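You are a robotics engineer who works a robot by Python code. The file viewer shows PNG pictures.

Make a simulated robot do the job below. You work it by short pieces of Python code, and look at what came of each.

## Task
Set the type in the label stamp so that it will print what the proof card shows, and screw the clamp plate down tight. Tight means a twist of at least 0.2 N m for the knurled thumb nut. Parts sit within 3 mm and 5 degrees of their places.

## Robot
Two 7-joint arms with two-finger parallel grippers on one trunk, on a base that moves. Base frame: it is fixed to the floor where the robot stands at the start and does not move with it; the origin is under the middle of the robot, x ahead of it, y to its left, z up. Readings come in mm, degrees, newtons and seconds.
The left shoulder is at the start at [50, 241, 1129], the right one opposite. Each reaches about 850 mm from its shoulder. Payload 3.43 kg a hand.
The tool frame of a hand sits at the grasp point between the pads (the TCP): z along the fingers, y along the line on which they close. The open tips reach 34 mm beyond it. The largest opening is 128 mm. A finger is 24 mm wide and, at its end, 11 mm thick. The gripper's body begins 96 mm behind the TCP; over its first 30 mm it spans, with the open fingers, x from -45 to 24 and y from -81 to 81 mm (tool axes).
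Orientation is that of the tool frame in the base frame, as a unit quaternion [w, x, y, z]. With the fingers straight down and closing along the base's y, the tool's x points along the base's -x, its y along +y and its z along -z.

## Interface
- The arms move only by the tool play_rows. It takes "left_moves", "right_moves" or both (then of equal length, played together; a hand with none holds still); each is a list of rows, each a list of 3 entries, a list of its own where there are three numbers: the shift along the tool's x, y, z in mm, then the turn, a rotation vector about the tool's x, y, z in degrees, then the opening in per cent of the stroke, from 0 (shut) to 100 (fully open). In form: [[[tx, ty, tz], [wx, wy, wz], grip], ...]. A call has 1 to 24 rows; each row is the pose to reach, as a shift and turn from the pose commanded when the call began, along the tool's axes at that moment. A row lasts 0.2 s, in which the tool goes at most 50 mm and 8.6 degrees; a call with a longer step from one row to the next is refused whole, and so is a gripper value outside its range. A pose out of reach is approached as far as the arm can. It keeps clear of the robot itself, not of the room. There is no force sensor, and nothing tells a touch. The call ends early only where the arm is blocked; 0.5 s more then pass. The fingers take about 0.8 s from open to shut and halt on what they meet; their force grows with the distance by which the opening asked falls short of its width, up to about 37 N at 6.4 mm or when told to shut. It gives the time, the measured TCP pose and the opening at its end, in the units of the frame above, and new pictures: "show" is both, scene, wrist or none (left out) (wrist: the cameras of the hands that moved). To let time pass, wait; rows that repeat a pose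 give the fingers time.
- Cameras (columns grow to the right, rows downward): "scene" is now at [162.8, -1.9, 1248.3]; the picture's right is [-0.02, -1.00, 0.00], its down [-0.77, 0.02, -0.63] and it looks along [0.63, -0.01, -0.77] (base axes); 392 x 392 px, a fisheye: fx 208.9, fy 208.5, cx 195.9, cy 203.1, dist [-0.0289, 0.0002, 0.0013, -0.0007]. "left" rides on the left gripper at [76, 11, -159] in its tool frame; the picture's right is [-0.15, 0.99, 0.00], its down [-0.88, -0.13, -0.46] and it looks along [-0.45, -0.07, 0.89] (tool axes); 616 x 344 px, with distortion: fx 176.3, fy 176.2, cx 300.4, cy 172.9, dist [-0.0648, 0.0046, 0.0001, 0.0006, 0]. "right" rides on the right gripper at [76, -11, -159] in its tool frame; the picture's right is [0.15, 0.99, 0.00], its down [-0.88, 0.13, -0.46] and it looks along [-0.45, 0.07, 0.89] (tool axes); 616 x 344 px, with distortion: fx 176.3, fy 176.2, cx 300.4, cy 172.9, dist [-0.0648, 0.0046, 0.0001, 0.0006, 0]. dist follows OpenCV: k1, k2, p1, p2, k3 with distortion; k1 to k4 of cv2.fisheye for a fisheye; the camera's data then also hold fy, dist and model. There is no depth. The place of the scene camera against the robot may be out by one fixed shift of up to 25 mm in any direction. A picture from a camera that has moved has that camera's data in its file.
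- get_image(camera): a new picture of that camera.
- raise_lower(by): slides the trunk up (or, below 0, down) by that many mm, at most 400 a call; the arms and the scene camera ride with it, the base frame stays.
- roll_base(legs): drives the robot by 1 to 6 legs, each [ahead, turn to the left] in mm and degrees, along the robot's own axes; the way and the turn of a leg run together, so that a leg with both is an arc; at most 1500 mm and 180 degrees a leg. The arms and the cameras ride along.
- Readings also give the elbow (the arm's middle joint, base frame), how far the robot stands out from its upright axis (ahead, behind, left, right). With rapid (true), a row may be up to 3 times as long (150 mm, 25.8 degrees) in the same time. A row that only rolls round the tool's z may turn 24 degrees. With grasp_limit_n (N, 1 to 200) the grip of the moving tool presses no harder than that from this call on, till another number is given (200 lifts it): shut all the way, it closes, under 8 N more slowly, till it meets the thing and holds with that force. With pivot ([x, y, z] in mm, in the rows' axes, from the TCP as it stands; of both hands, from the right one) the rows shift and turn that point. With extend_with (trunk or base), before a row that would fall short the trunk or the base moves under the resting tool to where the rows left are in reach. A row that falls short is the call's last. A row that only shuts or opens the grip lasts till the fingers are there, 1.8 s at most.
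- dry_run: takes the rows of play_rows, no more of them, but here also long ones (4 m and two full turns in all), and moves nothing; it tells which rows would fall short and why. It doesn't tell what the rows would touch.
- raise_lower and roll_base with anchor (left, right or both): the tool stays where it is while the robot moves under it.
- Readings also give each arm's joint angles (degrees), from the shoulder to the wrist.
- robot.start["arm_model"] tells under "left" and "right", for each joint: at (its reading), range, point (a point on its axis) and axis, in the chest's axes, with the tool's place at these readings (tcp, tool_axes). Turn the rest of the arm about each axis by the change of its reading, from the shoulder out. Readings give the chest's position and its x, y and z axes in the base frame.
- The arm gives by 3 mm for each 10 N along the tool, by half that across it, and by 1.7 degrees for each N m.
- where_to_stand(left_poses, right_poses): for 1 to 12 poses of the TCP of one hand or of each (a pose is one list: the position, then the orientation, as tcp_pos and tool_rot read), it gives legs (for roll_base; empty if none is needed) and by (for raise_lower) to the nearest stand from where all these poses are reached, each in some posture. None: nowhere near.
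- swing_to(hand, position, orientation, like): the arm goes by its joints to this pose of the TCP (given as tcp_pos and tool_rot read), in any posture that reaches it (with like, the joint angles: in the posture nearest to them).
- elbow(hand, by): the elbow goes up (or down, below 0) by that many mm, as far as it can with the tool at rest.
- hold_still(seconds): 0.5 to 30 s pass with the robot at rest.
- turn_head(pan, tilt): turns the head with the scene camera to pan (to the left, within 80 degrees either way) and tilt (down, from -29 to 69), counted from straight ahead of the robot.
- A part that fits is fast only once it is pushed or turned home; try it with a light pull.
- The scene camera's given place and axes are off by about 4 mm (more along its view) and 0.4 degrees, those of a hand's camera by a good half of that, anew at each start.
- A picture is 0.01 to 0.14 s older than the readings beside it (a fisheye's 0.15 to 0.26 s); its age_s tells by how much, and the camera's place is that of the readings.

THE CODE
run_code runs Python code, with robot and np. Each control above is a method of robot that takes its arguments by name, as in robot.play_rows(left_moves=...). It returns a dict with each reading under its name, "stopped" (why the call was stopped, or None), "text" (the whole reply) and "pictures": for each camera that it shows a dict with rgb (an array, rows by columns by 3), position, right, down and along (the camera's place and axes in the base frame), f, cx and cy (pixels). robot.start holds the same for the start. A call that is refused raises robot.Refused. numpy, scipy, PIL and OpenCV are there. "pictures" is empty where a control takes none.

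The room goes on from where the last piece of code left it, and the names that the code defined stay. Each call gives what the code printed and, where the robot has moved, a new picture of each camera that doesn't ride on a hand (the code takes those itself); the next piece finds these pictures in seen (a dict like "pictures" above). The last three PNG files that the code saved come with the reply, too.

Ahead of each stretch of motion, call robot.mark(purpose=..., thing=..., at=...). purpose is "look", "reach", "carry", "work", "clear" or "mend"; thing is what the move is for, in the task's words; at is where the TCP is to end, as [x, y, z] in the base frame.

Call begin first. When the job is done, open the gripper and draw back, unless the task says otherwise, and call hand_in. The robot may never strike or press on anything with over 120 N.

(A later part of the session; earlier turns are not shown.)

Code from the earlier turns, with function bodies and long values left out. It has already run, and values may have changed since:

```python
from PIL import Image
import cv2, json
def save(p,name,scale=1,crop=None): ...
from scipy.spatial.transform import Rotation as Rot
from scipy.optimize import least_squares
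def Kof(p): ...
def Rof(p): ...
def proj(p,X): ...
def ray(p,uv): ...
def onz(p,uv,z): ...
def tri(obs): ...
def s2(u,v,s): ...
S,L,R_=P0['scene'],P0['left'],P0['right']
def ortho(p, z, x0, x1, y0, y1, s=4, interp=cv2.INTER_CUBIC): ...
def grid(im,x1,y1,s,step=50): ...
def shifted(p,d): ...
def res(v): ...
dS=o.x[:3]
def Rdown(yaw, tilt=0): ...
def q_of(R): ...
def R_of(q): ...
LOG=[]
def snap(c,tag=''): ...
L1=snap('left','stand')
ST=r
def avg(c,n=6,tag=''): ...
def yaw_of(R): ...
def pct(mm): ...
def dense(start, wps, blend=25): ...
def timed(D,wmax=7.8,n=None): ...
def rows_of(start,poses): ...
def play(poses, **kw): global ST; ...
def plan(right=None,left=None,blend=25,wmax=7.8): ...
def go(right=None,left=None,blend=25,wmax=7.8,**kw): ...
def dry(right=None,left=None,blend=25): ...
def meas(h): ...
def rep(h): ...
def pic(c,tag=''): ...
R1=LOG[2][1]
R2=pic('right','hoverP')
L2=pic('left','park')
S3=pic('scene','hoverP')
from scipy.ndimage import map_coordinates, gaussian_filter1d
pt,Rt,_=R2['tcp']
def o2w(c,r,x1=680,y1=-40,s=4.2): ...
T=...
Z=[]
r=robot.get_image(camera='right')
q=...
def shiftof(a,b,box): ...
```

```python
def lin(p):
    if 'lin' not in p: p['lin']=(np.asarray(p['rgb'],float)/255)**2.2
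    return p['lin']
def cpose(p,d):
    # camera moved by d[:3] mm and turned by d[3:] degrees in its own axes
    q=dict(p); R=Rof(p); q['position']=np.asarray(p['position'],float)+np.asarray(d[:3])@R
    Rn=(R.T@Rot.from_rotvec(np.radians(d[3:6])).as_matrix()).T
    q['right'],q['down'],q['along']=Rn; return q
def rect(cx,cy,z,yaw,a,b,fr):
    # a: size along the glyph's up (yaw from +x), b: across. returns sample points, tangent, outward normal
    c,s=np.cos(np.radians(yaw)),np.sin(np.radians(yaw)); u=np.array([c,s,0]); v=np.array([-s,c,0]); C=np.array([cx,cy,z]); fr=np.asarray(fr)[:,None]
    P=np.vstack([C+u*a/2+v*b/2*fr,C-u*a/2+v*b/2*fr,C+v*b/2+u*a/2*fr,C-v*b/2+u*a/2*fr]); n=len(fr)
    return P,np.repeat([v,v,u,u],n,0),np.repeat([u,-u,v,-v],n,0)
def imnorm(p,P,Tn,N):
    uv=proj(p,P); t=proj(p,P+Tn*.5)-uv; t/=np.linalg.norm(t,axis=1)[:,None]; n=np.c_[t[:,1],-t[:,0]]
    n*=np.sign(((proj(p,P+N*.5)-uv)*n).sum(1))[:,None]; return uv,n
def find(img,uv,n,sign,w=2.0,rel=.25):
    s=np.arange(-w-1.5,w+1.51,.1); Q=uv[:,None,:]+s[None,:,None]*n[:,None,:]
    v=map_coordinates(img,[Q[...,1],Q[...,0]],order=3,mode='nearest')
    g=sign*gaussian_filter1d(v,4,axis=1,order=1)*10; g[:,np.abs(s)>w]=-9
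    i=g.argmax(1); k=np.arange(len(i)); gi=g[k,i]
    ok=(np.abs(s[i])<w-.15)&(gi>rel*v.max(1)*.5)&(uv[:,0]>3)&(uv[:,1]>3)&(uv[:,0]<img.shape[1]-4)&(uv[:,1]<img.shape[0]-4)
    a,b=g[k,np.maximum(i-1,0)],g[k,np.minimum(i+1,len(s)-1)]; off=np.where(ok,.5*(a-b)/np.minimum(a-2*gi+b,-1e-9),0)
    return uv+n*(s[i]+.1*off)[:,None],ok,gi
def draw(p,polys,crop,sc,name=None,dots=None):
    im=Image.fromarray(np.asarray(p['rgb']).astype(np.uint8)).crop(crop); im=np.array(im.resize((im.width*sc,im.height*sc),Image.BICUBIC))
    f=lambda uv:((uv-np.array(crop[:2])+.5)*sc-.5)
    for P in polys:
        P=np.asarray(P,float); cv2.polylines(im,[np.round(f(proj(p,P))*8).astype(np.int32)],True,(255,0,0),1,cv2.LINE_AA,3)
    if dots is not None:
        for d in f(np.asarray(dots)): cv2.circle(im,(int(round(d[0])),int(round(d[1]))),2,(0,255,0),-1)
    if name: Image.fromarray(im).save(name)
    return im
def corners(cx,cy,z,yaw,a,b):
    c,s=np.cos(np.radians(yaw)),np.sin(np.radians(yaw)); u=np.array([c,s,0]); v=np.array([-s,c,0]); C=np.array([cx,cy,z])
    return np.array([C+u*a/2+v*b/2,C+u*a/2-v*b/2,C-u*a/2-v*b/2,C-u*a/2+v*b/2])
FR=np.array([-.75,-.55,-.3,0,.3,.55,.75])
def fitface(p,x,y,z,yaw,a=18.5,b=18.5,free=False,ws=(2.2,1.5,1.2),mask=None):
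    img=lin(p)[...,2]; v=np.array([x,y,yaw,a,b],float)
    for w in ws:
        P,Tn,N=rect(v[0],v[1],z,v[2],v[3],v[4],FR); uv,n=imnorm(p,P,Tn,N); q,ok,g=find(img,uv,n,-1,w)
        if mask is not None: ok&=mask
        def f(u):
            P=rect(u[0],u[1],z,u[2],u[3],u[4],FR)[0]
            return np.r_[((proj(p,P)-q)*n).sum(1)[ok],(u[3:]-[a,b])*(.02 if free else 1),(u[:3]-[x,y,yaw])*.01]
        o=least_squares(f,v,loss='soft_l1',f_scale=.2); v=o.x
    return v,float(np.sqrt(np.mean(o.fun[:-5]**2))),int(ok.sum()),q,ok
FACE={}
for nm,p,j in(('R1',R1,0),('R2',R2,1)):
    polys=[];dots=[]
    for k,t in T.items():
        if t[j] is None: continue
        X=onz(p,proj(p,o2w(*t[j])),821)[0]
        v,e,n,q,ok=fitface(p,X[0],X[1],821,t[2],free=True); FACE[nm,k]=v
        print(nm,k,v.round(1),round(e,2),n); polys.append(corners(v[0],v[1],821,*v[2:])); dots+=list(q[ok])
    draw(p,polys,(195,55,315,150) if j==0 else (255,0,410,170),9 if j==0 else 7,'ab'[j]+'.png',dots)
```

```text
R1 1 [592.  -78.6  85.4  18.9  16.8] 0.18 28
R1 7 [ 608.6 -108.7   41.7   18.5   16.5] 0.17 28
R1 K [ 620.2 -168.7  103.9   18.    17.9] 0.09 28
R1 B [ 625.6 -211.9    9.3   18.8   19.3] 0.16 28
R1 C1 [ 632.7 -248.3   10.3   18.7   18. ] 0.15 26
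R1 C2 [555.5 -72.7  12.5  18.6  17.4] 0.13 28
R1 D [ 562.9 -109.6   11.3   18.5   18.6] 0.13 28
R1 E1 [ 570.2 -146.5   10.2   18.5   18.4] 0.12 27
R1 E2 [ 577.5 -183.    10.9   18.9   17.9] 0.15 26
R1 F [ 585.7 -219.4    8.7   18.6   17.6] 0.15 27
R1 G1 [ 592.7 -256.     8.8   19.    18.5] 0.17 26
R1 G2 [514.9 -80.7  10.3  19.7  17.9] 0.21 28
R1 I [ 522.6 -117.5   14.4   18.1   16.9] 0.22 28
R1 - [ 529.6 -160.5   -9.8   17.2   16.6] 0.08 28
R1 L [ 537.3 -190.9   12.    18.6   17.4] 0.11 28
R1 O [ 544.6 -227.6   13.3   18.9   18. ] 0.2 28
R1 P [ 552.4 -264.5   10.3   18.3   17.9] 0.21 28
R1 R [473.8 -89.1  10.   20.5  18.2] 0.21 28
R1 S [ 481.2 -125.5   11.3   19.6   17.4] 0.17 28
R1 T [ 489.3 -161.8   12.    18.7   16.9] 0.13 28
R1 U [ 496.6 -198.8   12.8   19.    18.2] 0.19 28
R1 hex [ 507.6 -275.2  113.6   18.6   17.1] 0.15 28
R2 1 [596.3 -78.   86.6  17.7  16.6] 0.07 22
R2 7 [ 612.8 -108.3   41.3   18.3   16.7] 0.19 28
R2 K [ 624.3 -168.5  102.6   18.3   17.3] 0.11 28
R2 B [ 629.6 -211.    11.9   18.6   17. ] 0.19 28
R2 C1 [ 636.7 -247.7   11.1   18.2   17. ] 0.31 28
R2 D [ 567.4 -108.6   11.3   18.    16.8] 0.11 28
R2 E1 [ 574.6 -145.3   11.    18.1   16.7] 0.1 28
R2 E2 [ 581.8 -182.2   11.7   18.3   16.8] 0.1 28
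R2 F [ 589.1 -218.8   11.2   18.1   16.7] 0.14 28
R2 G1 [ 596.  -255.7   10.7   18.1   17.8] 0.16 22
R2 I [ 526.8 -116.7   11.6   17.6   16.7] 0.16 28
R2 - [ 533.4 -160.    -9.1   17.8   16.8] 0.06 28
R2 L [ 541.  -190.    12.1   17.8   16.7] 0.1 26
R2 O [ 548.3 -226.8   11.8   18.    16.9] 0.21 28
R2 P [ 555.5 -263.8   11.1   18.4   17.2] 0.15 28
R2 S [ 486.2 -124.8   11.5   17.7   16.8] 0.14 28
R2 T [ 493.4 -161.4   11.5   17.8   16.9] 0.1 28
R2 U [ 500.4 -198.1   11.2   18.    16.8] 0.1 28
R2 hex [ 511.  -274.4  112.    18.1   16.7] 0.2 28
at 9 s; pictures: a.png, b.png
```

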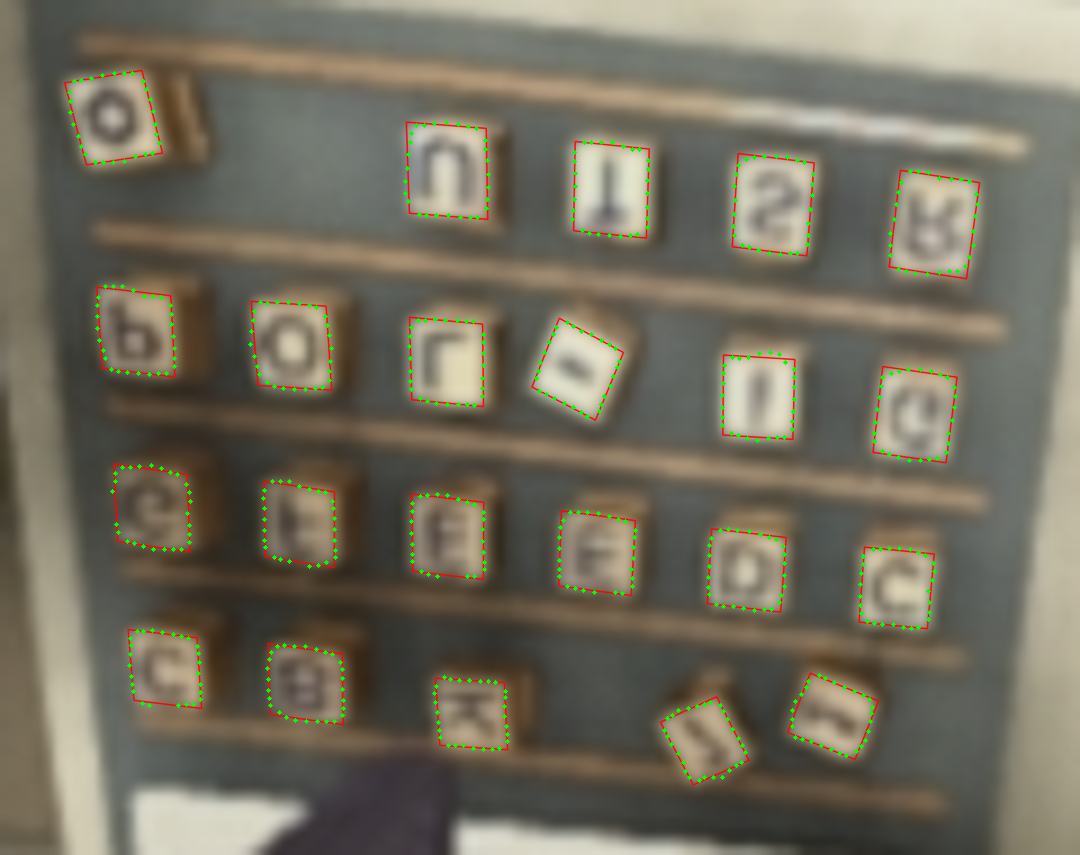

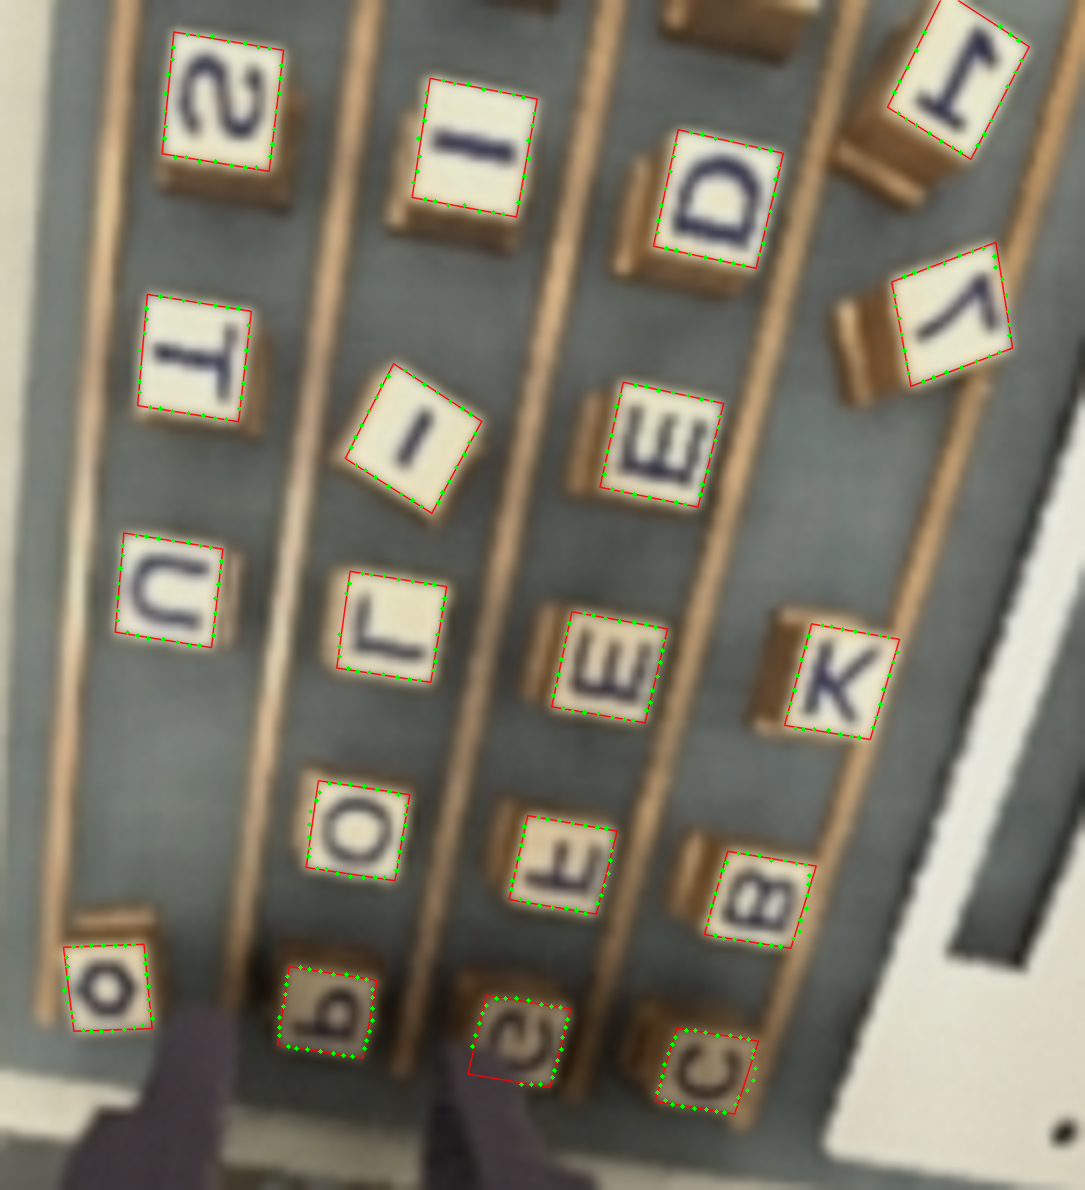

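```python
def toolcam(p,tcp):
    q=dict(p); q['position']=tcp[1].inv().apply(np.asarray(p['position'],float)-tcp[0]); q['right'],q['down'],q['along']=Rof(p)@tcp[1].as_matrix(); return q
st=robot.start
R_['tcp']=(np.array(st['right_tcp_pos']),R_of(st['right_tool_rot']),127.6); L['tcp']=(np.array(st['left_tcp_pos']),R_of(st['left_tool_rot']),127.7)
R1['tcp']=(np.array([552.7,-59.1,1070.8]),R_of([0,-.084,.996,.001]),127.6); L1['tcp']=(np.array([584.2,256.7,1024.2]),R_of([0,-.084,.997,0]),127.7)
for n,p in(('R0',R_),('R1',R1),('R2',R2),('L0',L),('L1',L1),('L2',L2)):
    q=toolcam(p,p['tcp']); print(n,q['position'].round(1),q['right'].round(4),q['along'].round(4))
def fingers(op):
    out=[]
    for s in(1,-1):
        y=s*op/2
        out+= [[(12,y,34),(-12,y,34),(-12,y,-40),(12,y,-40)],[(12,y,34),(-12,y,34),(-12,y+s*11,34),(12,y+s*11,34)]]
    return out
q=toolcam(R2,R2['tcp']); draw(q,fingers(32),(240,120,380,230),9,'a.png')
q=toolcam(R1,R2['tcp']); q=dict(toolcam(R2,R2['tcp']),rgb=R_['rgb']); draw(q,fingers(127.6),(180,120,420,230),6,'b.png')
```

```text
R0 [  75.8  -11.4 -159.9] [1.459e-01 9.893e-01 5.000e-04] [-0.4516  0.0661  0.8898]
R1 [  74.6  -10.6 -157.5] [0.1478 0.989  0.001 ] [-0.4506  0.0664  0.8902]
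R2 [  77.1  -10.1 -159.5] [0.1429 0.9897 0.001 ] [-0.4502  0.0641  0.8906]
L0 [  75.8   11.2 -159.8] [-0.1482  0.9889  0.0031] [-0.4537 -0.0708  0.8883]
L1 [  77.5    9.2 -159.6] [-1.461e-01  9.893e-01  5.000e-04] [-0.4506 -0.067   0.8902]
L2 [  76.6    8.7 -159.6] [-1.462e-01  9.893e-01  5.000e-04] [-0.4518 -0.0672  0.8896]
at 9 s; pictures: a.png, b.png
```

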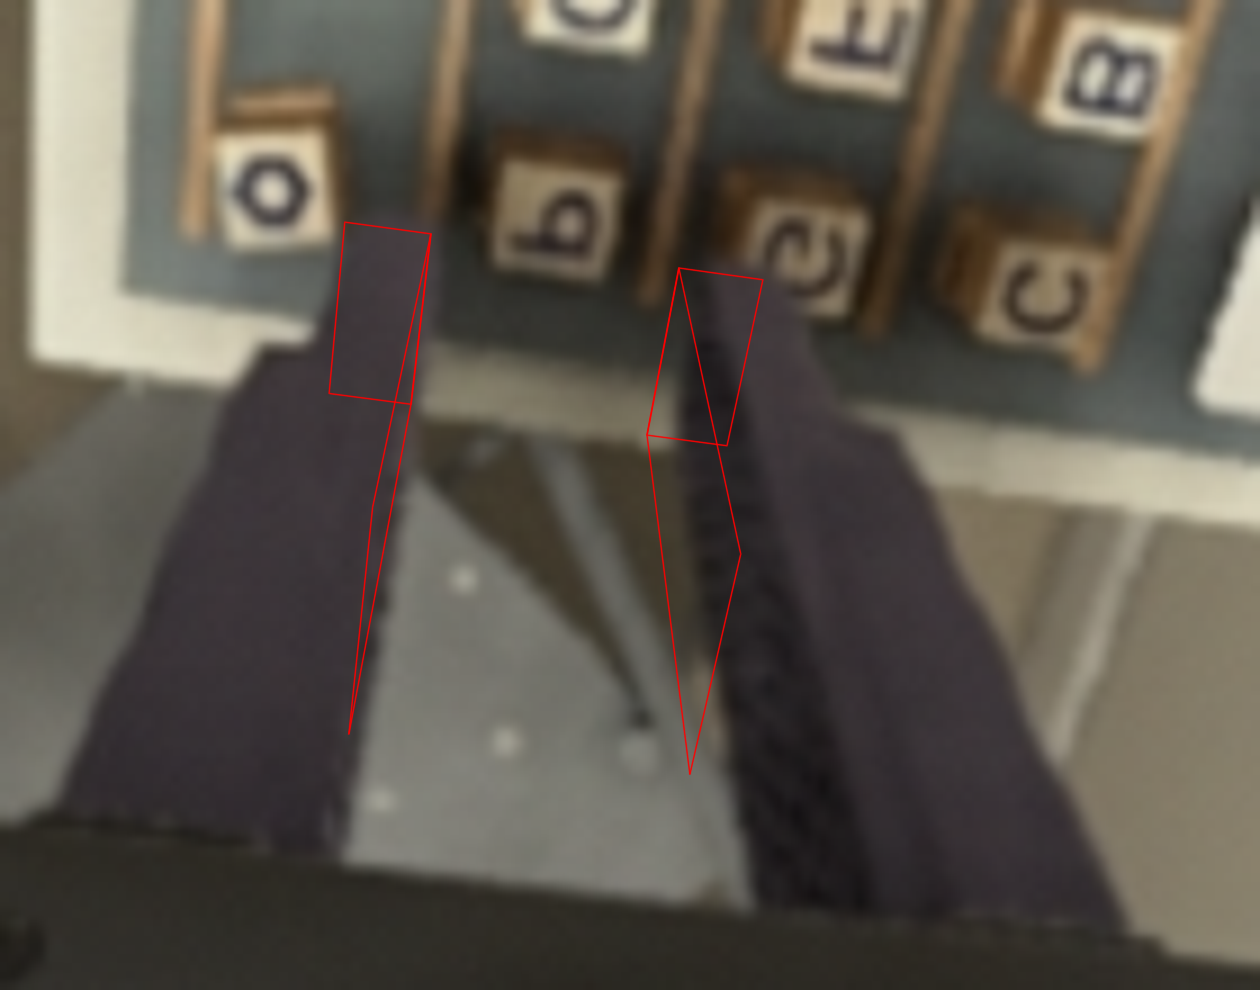

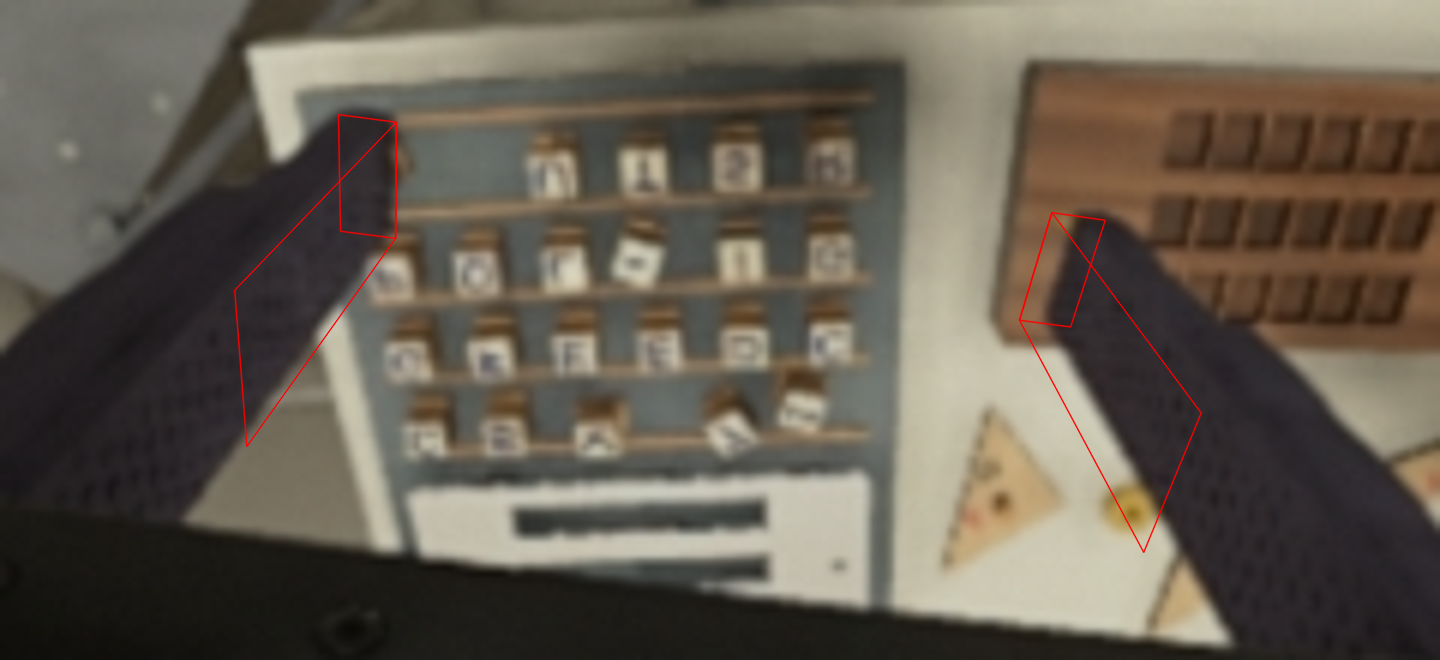

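```python
S['cam']='scene';S3['cam']='scene';R_['cam']=R1['cam']='right';L['cam']=L1['cam']='left'
VIEWS={'R0':R_,'R1':R1,'R2':R2,'L0':L,'L1':L1,'L2':L2,'S0':S,'S3':S3}
MOUNT={'right':np.zeros(6),'left':np.zeros(6),'scene':np.r_[Rof(S)@dS,0,0,0]}
MOUNT['right'][:3]=toolcam(R2,R2['tcp'])['right'][1]*np.array([-2.,0,0])
DV={k:np.zeros(6) for k in VIEWS}
def cam(p,dv=0): return cpose(p,MOUNT[p['cam']]+dv)
PC={k:(np.r_[FACE['R2',k][:2]+[-2,-.4],FACE['R2',k][2]] if ('R2',k) in FACE else np.r_[FACE['R1',k][:2]+[2,.3],11.5]) for k in T}
# stamp: x,y,z,yaw,pitch along row,pitch of rows,pocket a,pocket b,outer a,outer b
STP=np.array([472.5,113,812,7.2,20.7,35,24,18,118,235.])
def pocket(sp,i,j):
    # i: row 0 far..2 near ; j: 0 right .. 5 left
    c,s=np.cos(np.radians(sp[3])),np.sin(np.radians(sp[3])); du=(1-i)*sp[5]; dv=(j-2.5)*sp[4]
    return np.array([sp[0]+c*du-s*dv,sp[1]+s*du+c*dv,sp[2]])
def stamp_polys(sp): return [corners(*pocket(sp,i,j),sp[3],sp[6],sp[7]) for i in range(3) for j in range(6)]+[corners(*sp[:4],sp[8],sp[9])]
def box_of(p,P,m=8):
    uv=proj(p,np.vstack(P)); return tuple(int(x) for x in np.r_[np.maximum(uv.min(0)-m,0),np.minimum(uv.max(0)+m,p['rgb'].shape[1::-1])])
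def sheet(ims,name,cols=2):
    H=max(i.shape[0] for i in ims); W=max(i.shape[1] for i in ims); rows=-(-len(ims)//cols); o=np.zeros((H*rows,W*cols,3),np.uint8)
    for k,i in enumerate(ims): o[k//cols*H:k//cols*H+i.shape[0],k%cols*W:k%cols*W+i.shape[1]]=i
    Image.fromarray(o).save(name)
sheet([draw(cam(VIEWS[k]),stamp_polys(STP),box_of(cam(VIEWS[k]),stamp_polys(STP)),5) for k in('R0','R1','L0','L1','L2','S3')],'a.png')
```

```text
at 9 s; pictures: a.png
```

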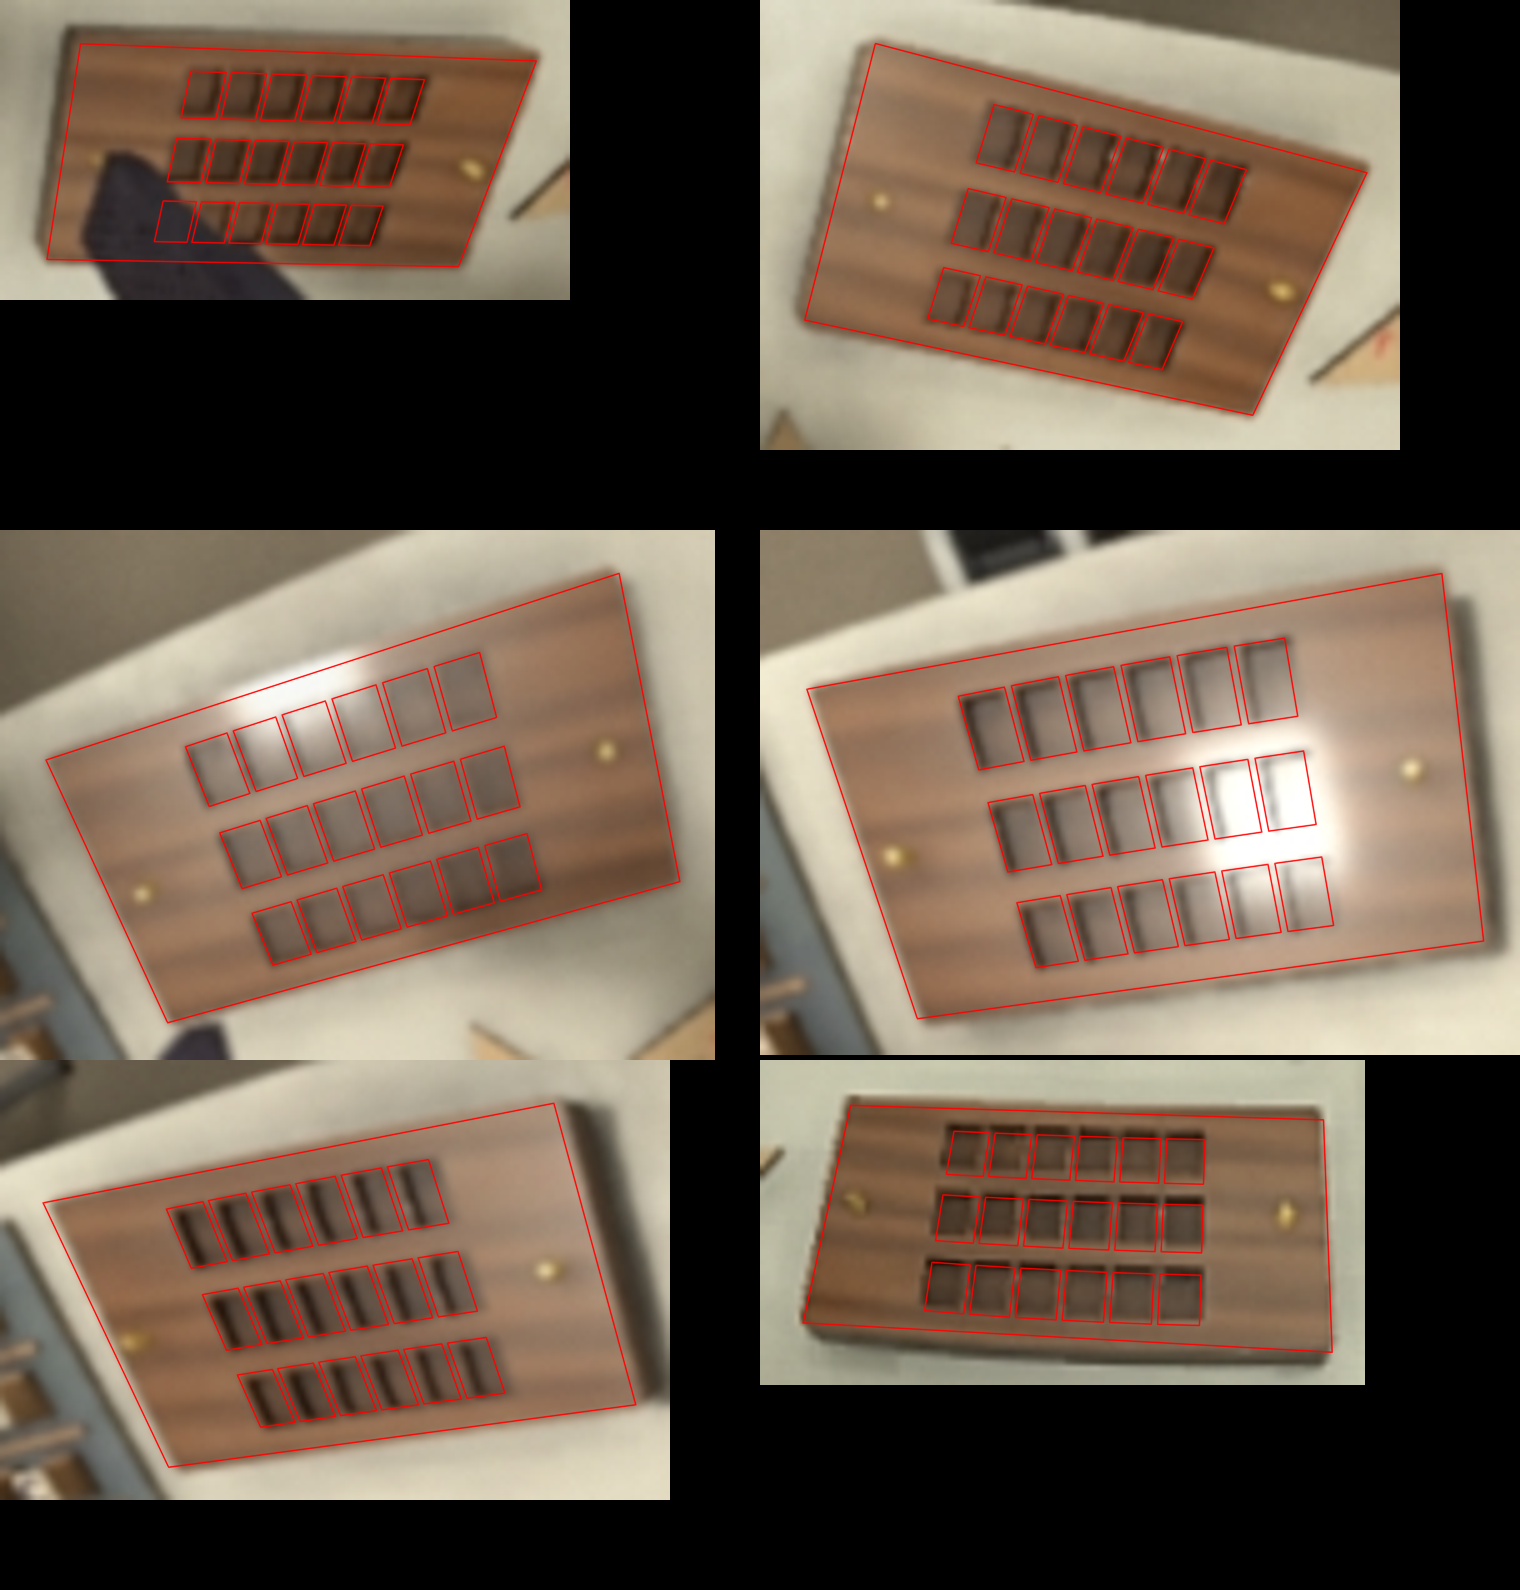

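```python
keys=list(T); ZT=821.; FA,FB=17.7,16.7; ZTAB=785.
def stamp_edges(sp,ztab,campos):
    P=[];Tn=[];N=[];kind=[]
    for i in range(3):
        for j in range(6):
            a,b,c=rect(*pocket(sp,i,j),sp[3],sp[6],sp[7],[-.4,.4]); m=[0,1,2,3]+([4,5] if j==5 else [])+([6,7] if j==0 else [])
            P+=list(a[m]);Tn+=list(b[m]);N+=list(c[m]);kind+=[0]*len(m)
    a,b,c=rect(*sp[:4],sp[8],sp[9],np.linspace(-.9,.9,12))
    a0=rect(*STP[:4],STP[8],STP[9],np.linspace(-.9,.9,12))[0]
    d=((campos-a0)*c).sum(1); a[d>0,2]=ztab
    return np.array(P+list(a)),np.array(Tn+list(b)),np.array(N+list(c)),np.array(kind+[1]*len(a))
vk=list(VIEWS); mk=['right','left','scene']
def unpack(x):
    i=0;M={};D={}
    for k in mk: M[k]=x[i:i+6];i+=6
    for k in vk: D[k]=x[i:i+6];i+=6
    pc=x[i:i+3*len(keys)].reshape(-1,3);i+=3*len(keys)
    return M,D,pc,x[i:i+10],x[i+10],x[i+11]
x=np.r_[np.concatenate([MOUNT[k] for k in mk]),np.concatenate([DV[k] for k in vk]),np.concatenate([PC[k] for k in keys]),STP,ZT,ZTAB]
def faces(pc,z): 
    o=[rect(p[0],p[1],z,p[2],FA,FB,FR) for p in pc]; return [np.vstack([a[i] for a in o]) for i in range(3)]
# fingers: middle of the two tips in the right camera (picked by eye from the enlargements)
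TC=toolcam(R_,R_['tcp']); TC['position']=np.array([75.9,-10.8,-159.1])
for it,w in enumerate((2.5,1.8,1.3)):
    M,D,pc,sp,zt,zb=unpack(x); OBS=[]
    for k in vk:
        p=VIEWS[k]; c=cpose(p,M[p['cam']]+D[k])
        if k in('R0','R1','R2','L0','L1','S3'):
            uv,n=imnorm(c,*faces(pc,zt)); q,ok,g=find(lin(p)[...,2],uv,n,-1,w); ok=ok.reshape(len(keys),-1)
            ok&=(ok.mean(1)>.8)[:,None]; ok=ok.ravel(); OBS.append((k,'f',q,n,ok,1/.25 if k[0]=='R' else 1/.6))
        if k!='R2':
            P,Tn,N,kind=stamp_edges(sp,zb,p['position']); uv,n=imnorm(c,P,Tn,N)
            q0,ok0,_=find(lin(p)[...,0],uv,n,1,w,.1); q1,ok1,_=find(lin(p)[...,2],uv,n,1,w,.2)
            OBS.append((k,'s',np.where(kind[:,None]==0,q0,q1),n,np.where(kind==0,ok0,ok1),1/.35))
    def f(x):
        M,D,pc,sp,zt,zb=unpack(x); F=faces(pc,zt)[0]; out=[]
        for k,t,q,n,ok,wt in OBS:
            p=VIEWS[k]; c=cpose(p,M[p['cam']]+D[k]); P=F if t=='f' else stamp_edges(sp,zb,p['position'])[0]
            out.append(((proj(c,P)-q)*n).sum(1)[ok]*wt*.3)
        for k in mk: out.append(M[k]/([2,2,3,.25,.25,.25] if k!='scene' else [15,15,15,.4,.4,.4]))
        for k in vk: out.append(D[k]/[.9,.9,.9,.1,.1,.1])
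        c=cpose(TC,M['right']); d=proj(c,[(12,0,34)])[0]-proj(toolcam(R2,R2['tcp']),[(12,0,34)])[0]
        out.append([(d[0]-2.3)/.5,(d[1]+.5)/1.])
        return np.concatenate(out)
    o=least_squares(f,x,loss='soft_l1',f_scale=.5,max_nfev=12); x=o.x
    M,D,pc,sp,zt,zb=unpack(x); print(it,round(o.cost,1),sp.round(2),round(zt,1),round(zb,1))
for k in mk: print(k,M[k].round(2))
for k in vk: print(k,D[k].round(2))
C=np.linalg.pinv(o.jac.T@o.jac); print('sd',np.sqrt(np.diag(C))[-12:].round(2))
MOUNT={k:M[k].copy() for k in mk}; DV={k:D[k].copy() for k in vk}; PC={k:pc[i].copy() for i,k in enumerate(keys)}; STP=sp.copy(); ZT=zt; ZTAB=zb
for k in keys: print(k,PC[k].round(1))
```

```text
0 285.0 [473.55 112.73 814.71   7.79  21.39  35.3   25.11  18.14 121.15 236.46] 820.0 784.7
1 149.4 [471.86 107.48 821.26   7.64  18.15  34.76  24.83  32.24 121.31 233.56] 826.7 795.1
2 140.8 [471.78 106.65 821.78   7.69  19.07  34.69  24.58  27.29 121.05 232.64] 827.2 795.7
right [-2.45 -0.28  3.14  0.25  0.12 -0.06]
left [-1.078e+01  7.200e-01 -2.640e+00  1.000e-02  3.000e-02 -1.000e-02]
scene [16.76  2.65  8.45 -0.17  0.37 -0.04]
R0 [ 0.28  4.13  5.32 -0.05  0.17 -0.01]
R1 [-0.06 -0.46  0.12  0.02 -0.02  0.18]
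R2 [-2.92 -0.22 -3.65  0.05 -0.03 -0.11]
L0 [ 2.04  1.59  0.48 -0.05  0.08  0.01]
L1 [-0.22 -1.21 -0.26  0.05  0.01  0.01]
L2 [-2.38  0.11 -0.25 -0.   -0.13 -0.03]
S0 [-0.41 -1.11  0.39  0.07 -0.02  0.02]
S3 [ 0.48  1.32 -0.35 -0.25  0.04 -0.02]
sd [2.3800e+00 1.6700e+00 4.5700e+00 2.2000e-01 7.6860e+01 2.5000e-01
 2.8000e-01 3.8433e+02 8.6000e-01 1.4800e+00 4.4300e+00 4.7700e+00]
1 [588.6 -80.4  85.4]
7 [ 604.9 -109.9   41.3]
K [ 616.2 -168.7  103.3]
B [ 621.4 -210.1   11.9]
C1 [ 628.3 -245.8   10.6]
C2 [553.  -74.7  12.2]
D [ 560.5 -110.4   11.3]
E1 [ 567.5 -146.4   11.2]
E2 [ 574.6 -182.2   11.5]
F [ 582.  -217.9   11.1]
G1 [ 588.8 -253.6   10.1]
G2 [513.6 -82.4  11.5]
I [ 520.9 -118.4   12.1]
- [ 527.5 -160.6   -9.5]
L [ 535.  -190.1   12.2]
O [ 542.2 -225.8   11.9]
P [ 549.6 -261.8   11.1]
R [473.6 -90.5  10.6]
S [ 481.1 -126.4   11.5]
T [ 488.5 -162.    11.7]
U [ 495.4 -198.    11.8]
hex [ 506.  -272.3  112.8]
at 9 s; pictures: none, as the robot has not moved
```

```python
MOUNT={'right':np.array([-2.,0,0,0,0,0]),'left':np.zeros(6),'scene':np.r_[Rof(S)@dS,0,0,0]}
DV={k:np.zeros(6) for k in VIEWS}
PC={k:(np.r_[FACE['R2',k][:2]+[-2,-.4],FACE['R2',k][2]] if ('R2',k) in FACE else np.r_[FACE['R1',k][:2]+[2,.3],11.5]) for k in T}
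STP=np.array([473.5,112.7,813,7.7,21,35.2,25,18.5,121,236.]); ZT=821.
def stamp_edges(sp,ztab,campos):
    P=[];Tn=[];N=[];kind=[]
    for i in range(3):
        for j in range(6):
            a,b,c=rect(*pocket(sp,i,j),sp[3],sp[6],sp[7],[-.4,.4]); m=[0,1,2,3]+([4,5] if j==5 else [])+([6,7] if j==0 else [])
            P+=list(a[m]);Tn+=list(b[m]);N+=list(c[m]);kind+=[0]*len(m)
    a,b,c=rect(*sp[:4],sp[8],sp[9],np.linspace(-.9,.9,12))
    d=((campos-a)*c).sum(1)
    return np.array(P+list(a)),np.array(Tn+list(b)),np.array(N+list(c)),np.array(kind+list(np.where(d<-5,1,2)))
x=np.r_[np.concatenate([MOUNT[k] for k in mk]),np.concatenate([DV[k] for k in vk]),np.concatenate([PC[k] for k in keys]),STP,ZT,785.]
def rob(r,s): return np.sign(r)*np.sqrt(np.log1p((r/s)**2))*s
for it,w in enumerate((2.2,1.6,1.3)):
    M,D,pc,sp,zt,zb=unpack(x); OBS=[]
    for k in vk:
        p=VIEWS[k]; c=cpose(p,M[p['cam']]+D[k])
        if k in('R0','R1','R2','L0','L1','S3'):
            uv,n=imnorm(c,*faces(pc,zt)); q,ok,g=find(lin(p)[...,2],uv,n,-1,w); ok=ok.reshape(len(keys),-1)
            ok&=(ok.mean(1)>.8)[:,None]; ok=ok.ravel(); OBS.append((k,'f',q,n,ok,1/.25 if k[0]=='R' else 1/.6))
        if k!='R2':
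            P,Tn,N,kind=stamp_edges(sp,zb,p['position']); uv,n=imnorm(c,P,Tn,N)
            q0,ok0,_=find(lin(p)[...,0],uv,n,1,w,.1); q1,ok1,_=find(lin(p)[...,2],uv,n,1,w,.2)
            OBS.append((k,'s',np.where(kind[:,None]==0,q0,q1),n,np.where(kind==0,ok0,ok1)&(kind<2),1/.35))
    def f(x,verbose=False):
        M,D,pc,sp,zt,zb=unpack(x); F=faces(pc,zt)[0]; out=[]; SP=stamp_edges(sp,zb,0)[0]
        for k,t,q,n,ok,wt in OBS:
            p=VIEWS[k]; c=cpose(p,M[p['cam']]+D[k]); P=F if t=='f' else SP
            e=((proj(c,P)-q)*n).sum(1)[ok]
            if verbose: print(k,t,len(e),e.mean().round(2),e.std().round(2))
            out.append(rob(e*wt,2)*.3)
        for k in mk: out.append(M[k]/([2,2,3,.25,.25,.25] if k!='scene' else [15,15,15,.4,.4,.4]))
        for k in vk: out.append(D[k]/[.9,.9,.9,.1,.1,.1])
        c=cpose(TC,M['right']); d=proj(c,[(12,0,34)])[0]-proj(toolcam(R2,R2['tcp']),[(12,0,34)])[0]
        out.append([(d[0]-2.3)/.5,(d[1]+.5)/1.,(sp[4]-sp[7]-2.5)/.3,zb-785])
        return np.concatenate(out)
    o=least_squares(f,x,max_nfev=10); x=o.x
    M,D,pc,sp,zt,zb=unpack(x); print(it,round(o.cost,1),sp.round(2),round(zt,1),round(zb,1))
f(x,True)
for k in mk: print(k,M[k].round(2))
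for k in vk: print(k,D[k].round(2))
C=np.linalg.pinv(o.jac.T@o.jac); print('sd',np.sqrt(np.diag(C))[-12:].round(2))
MOUNT={k:M[k].copy() for k in mk}; DV={k:D[k].copy() for k in vk}; PC={k:pc[i].copy() for i,k in enumerate(keys)}; STP=sp.copy(); ZT=zt; ZTAB=zb
print({k:PC[k].round(1).tolist() for k in keys})
def cv_(k): return cam(VIEWS[k],DV[k])
sheet([draw(cv_(k),stamp_polys(STP),box_of(cv_(k),stamp_polys(STP)),5) for k in('R0','R1','L0','L1','L2','S3')],'a.png')
```

```text
0 164.7 [473.2  111.29 812.29   7.7   21.33  35.51  25.31  18.83 123.92 238.27] 819.1 785.0
1 142.5 [472.89 110.6  813.54   7.68  21.28  35.41  25.29  18.78 123.52 237.52] 819.8 785.0
2 139.0 [472.81 110.53 813.54   7.69  21.28  35.4   25.29  18.78 123.52 237.29] 819.6 785.0
R0 f 565 -0.28 0.3
R0 s 97 0.01 0.26
R1 f 606 -0.21 0.25
R1 s 120 0.07 0.17
R2 f 474 -0.05 0.19
L0 f 476 -0.3 0.28
L0 s 119 -0.04 0.23
L1 f 498 -0.29 0.3
L1 s 106 -0.04 0.23
L2 s 120 0.01 0.17
S0 s 119 -0.05 0.23
S3 f 494 -0.15 0.36
S3 s 120 0.02 0.25
right [-2.43 -0.13  4.35  0.11  0.09 -0.07]
left [-3.05  0.74 -1.93 -0.01 -0.02 -0.05]
scene [15.91  6.82  6.02 -0.1   0.24 -0.06]
R0 [ 0.53  1.26  2.02 -0.1   0.06 -0.05]
R1 [-0.02 -0.46 -0.46  0.05 -0.01  0.12]
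R2 [-1.33 -0.3  -1.08  0.05 -0.05 -0.08]
L0 [ 0.38  0.48  0.07 -0.03  0.04 -0.01]
L1 [-0.51 -0.2   0.14  0.01  0.01  0.01]
L2 [-0.48 -0.12 -0.39  0.02 -0.06 -0.01]
S0 [-0.09 -0.64  0.2   0.07 -0.    0.02]
S3 [ 0.14  0.67 -0.18 -0.08  0.02 -0.02]
sd [1.06 1.07 2.31 0.18 0.14 0.19 0.26 0.28 0.66 1.11 2.19 1.  ]
{'1': [592.0, -79.9, 85.5], '7': [608.5, -110.3, 41.3], 'K': [620.1, -170.1, 103.8], 'B': [625.3, -212.3, 12.0], 'C1': [632.4, -248.7, 10.6], 'C2': [555.7, -74.2, 12.3], 'D': [563.3, -110.8, 11.4], 'E1': [570.5, -147.3, 11.2], 'E2': [577.8, -183.9, 11.6], 'F': [585.3, -220.2, 10.9], 'G1': [592.3, -256.4, 10.2], 'G2': [515.5, -82.1, 11.5], 'I': [523.0, -118.8, 12.0], '-': [529.8, -161.9, -9.5], 'L': [537.4, -191.8, 12.2], 'O': [544.7, -228.3, 12.0], 'P': [552.3, -264.9, 11.2], 'R': [474.6, -90.3, 9.7], 'S': [482.6, -127.0, 11.4], 'T': [490.0, -163.3, 11.7], 'U': [497.0, -199.9, 11.7], 'hex': [507.9, -275.6, 112.8]}
at 9 s; pictures: a.png
```

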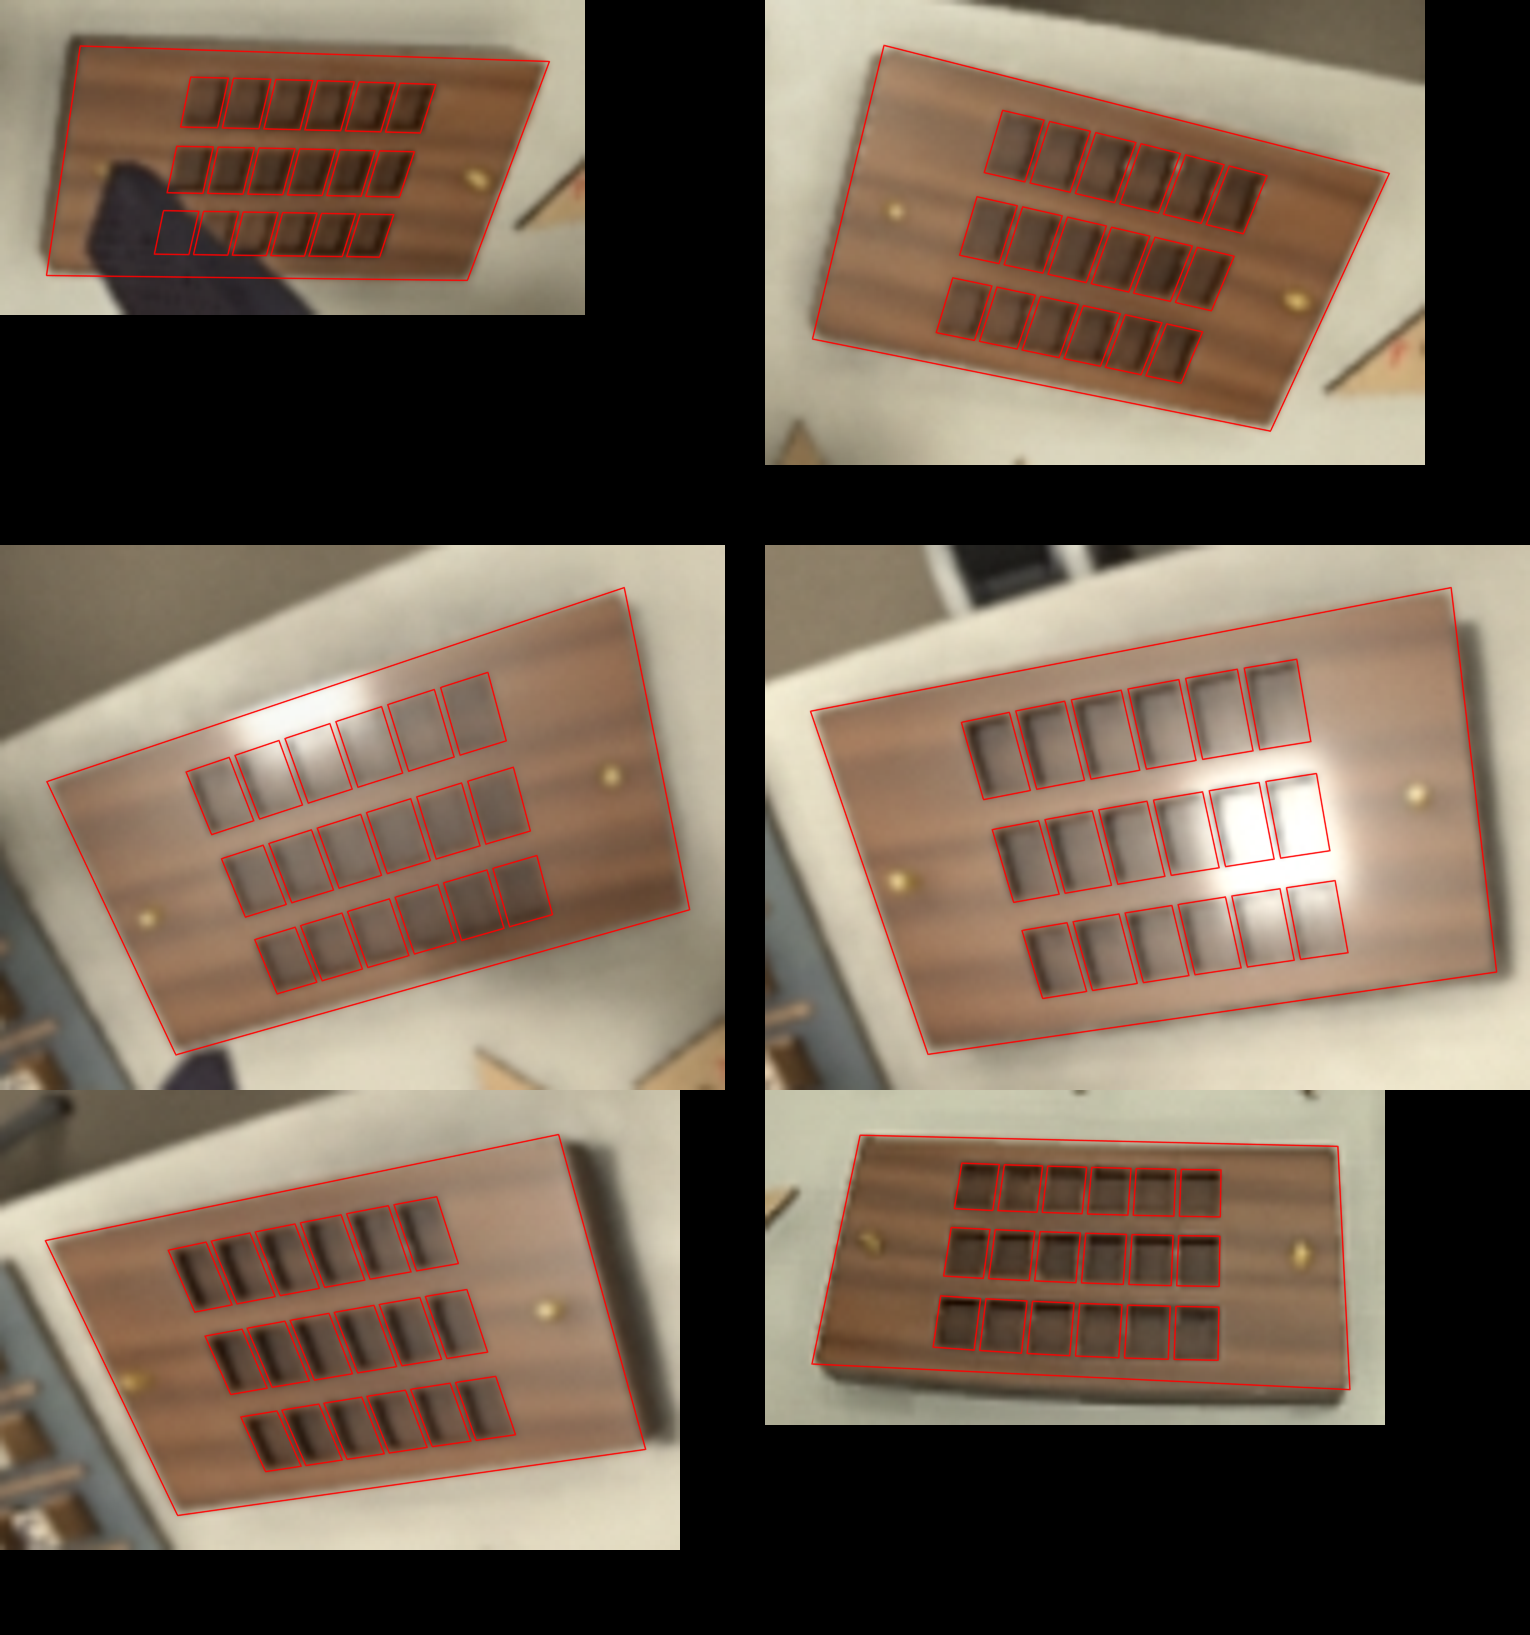

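```python
def piece_polys(x,y,yaw,zt,H=30,fh=6,fa=23.5,a=18,b=17):
    t=corners(x,y,zt,yaw,a,b); m=corners(x,y,zt-H+fh,yaw,a,b); f1=corners(x,y,zt-H+fh,yaw,fa,b); f0=corners(x,y,zt-H,yaw,fa,b)
    return [t,f1,f0]+[np.array([t[i],m[i]]) for i in range(4)]+[np.array([f1[i],f0[i]]) for i in range(4)]
c=cv_('R2'); ims=[]
for k in('1','7','K','D','hex','B'):
    pl=piece_polys(*PC[k],ZT); u=proj(c,[(*PC[k][:2],ZT-15)])[0].round().astype(int); bx=(u[0]-17,max(u[1]-17,0),u[0]+17,max(u[1]-17,0)+34)
    ims+=[draw(c,[],bx,11),draw(c,pl,bx,11)]
sheet(ims,'a.png',4)
for nm,o in {'mat FL':[('R1',(632,131)),('L1',(290,96)),('L2',(203,190)),('L0',(390,220)),('R0',(661,260))],
             'mat FR':[('R1',(396,106)),('R2',(508,304))],'plate hole L':[('R1',(583,342)),('R2',(931,40)),('L1',(360,332)),('L2',(285,383))],
             'table corner':[('R1',(385,87)),('R2',(487,319)),('R0',(443,256)),('L0',(216,287))]}.items():
    X,e=tri([(cv_(k),s2(*uv,2)) for k,uv in o]); print(nm,X.round(1),e)
```

```text
mat FL [436.7 -63.8 790. ] [array([-0.1,  0.7]), array([-1. ,  0.2]), array([ 0.2, -0.5]), array([ 0.2, -0.6]), array([-0.1,  0.2])]
mat FR [ 486.5 -310.4  796. ] [array([-0.1, -0.1]), array([ 0.1, -0.1])]
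plate hole L [687.4 -42.5 805.8] [array([-0.2,  0.2]), array([-0.3, -0.5]), array([0.2, 0. ]), array([-0.1, -0.1])]
table corner [ 471.6 -333.4  785. ] [array([-1.7, -0.6]), array([ 0.7, -0.8]), array([0.5, 0.1]), array([-0. , -0.3])]
at 9 s; pictures: a.png
```

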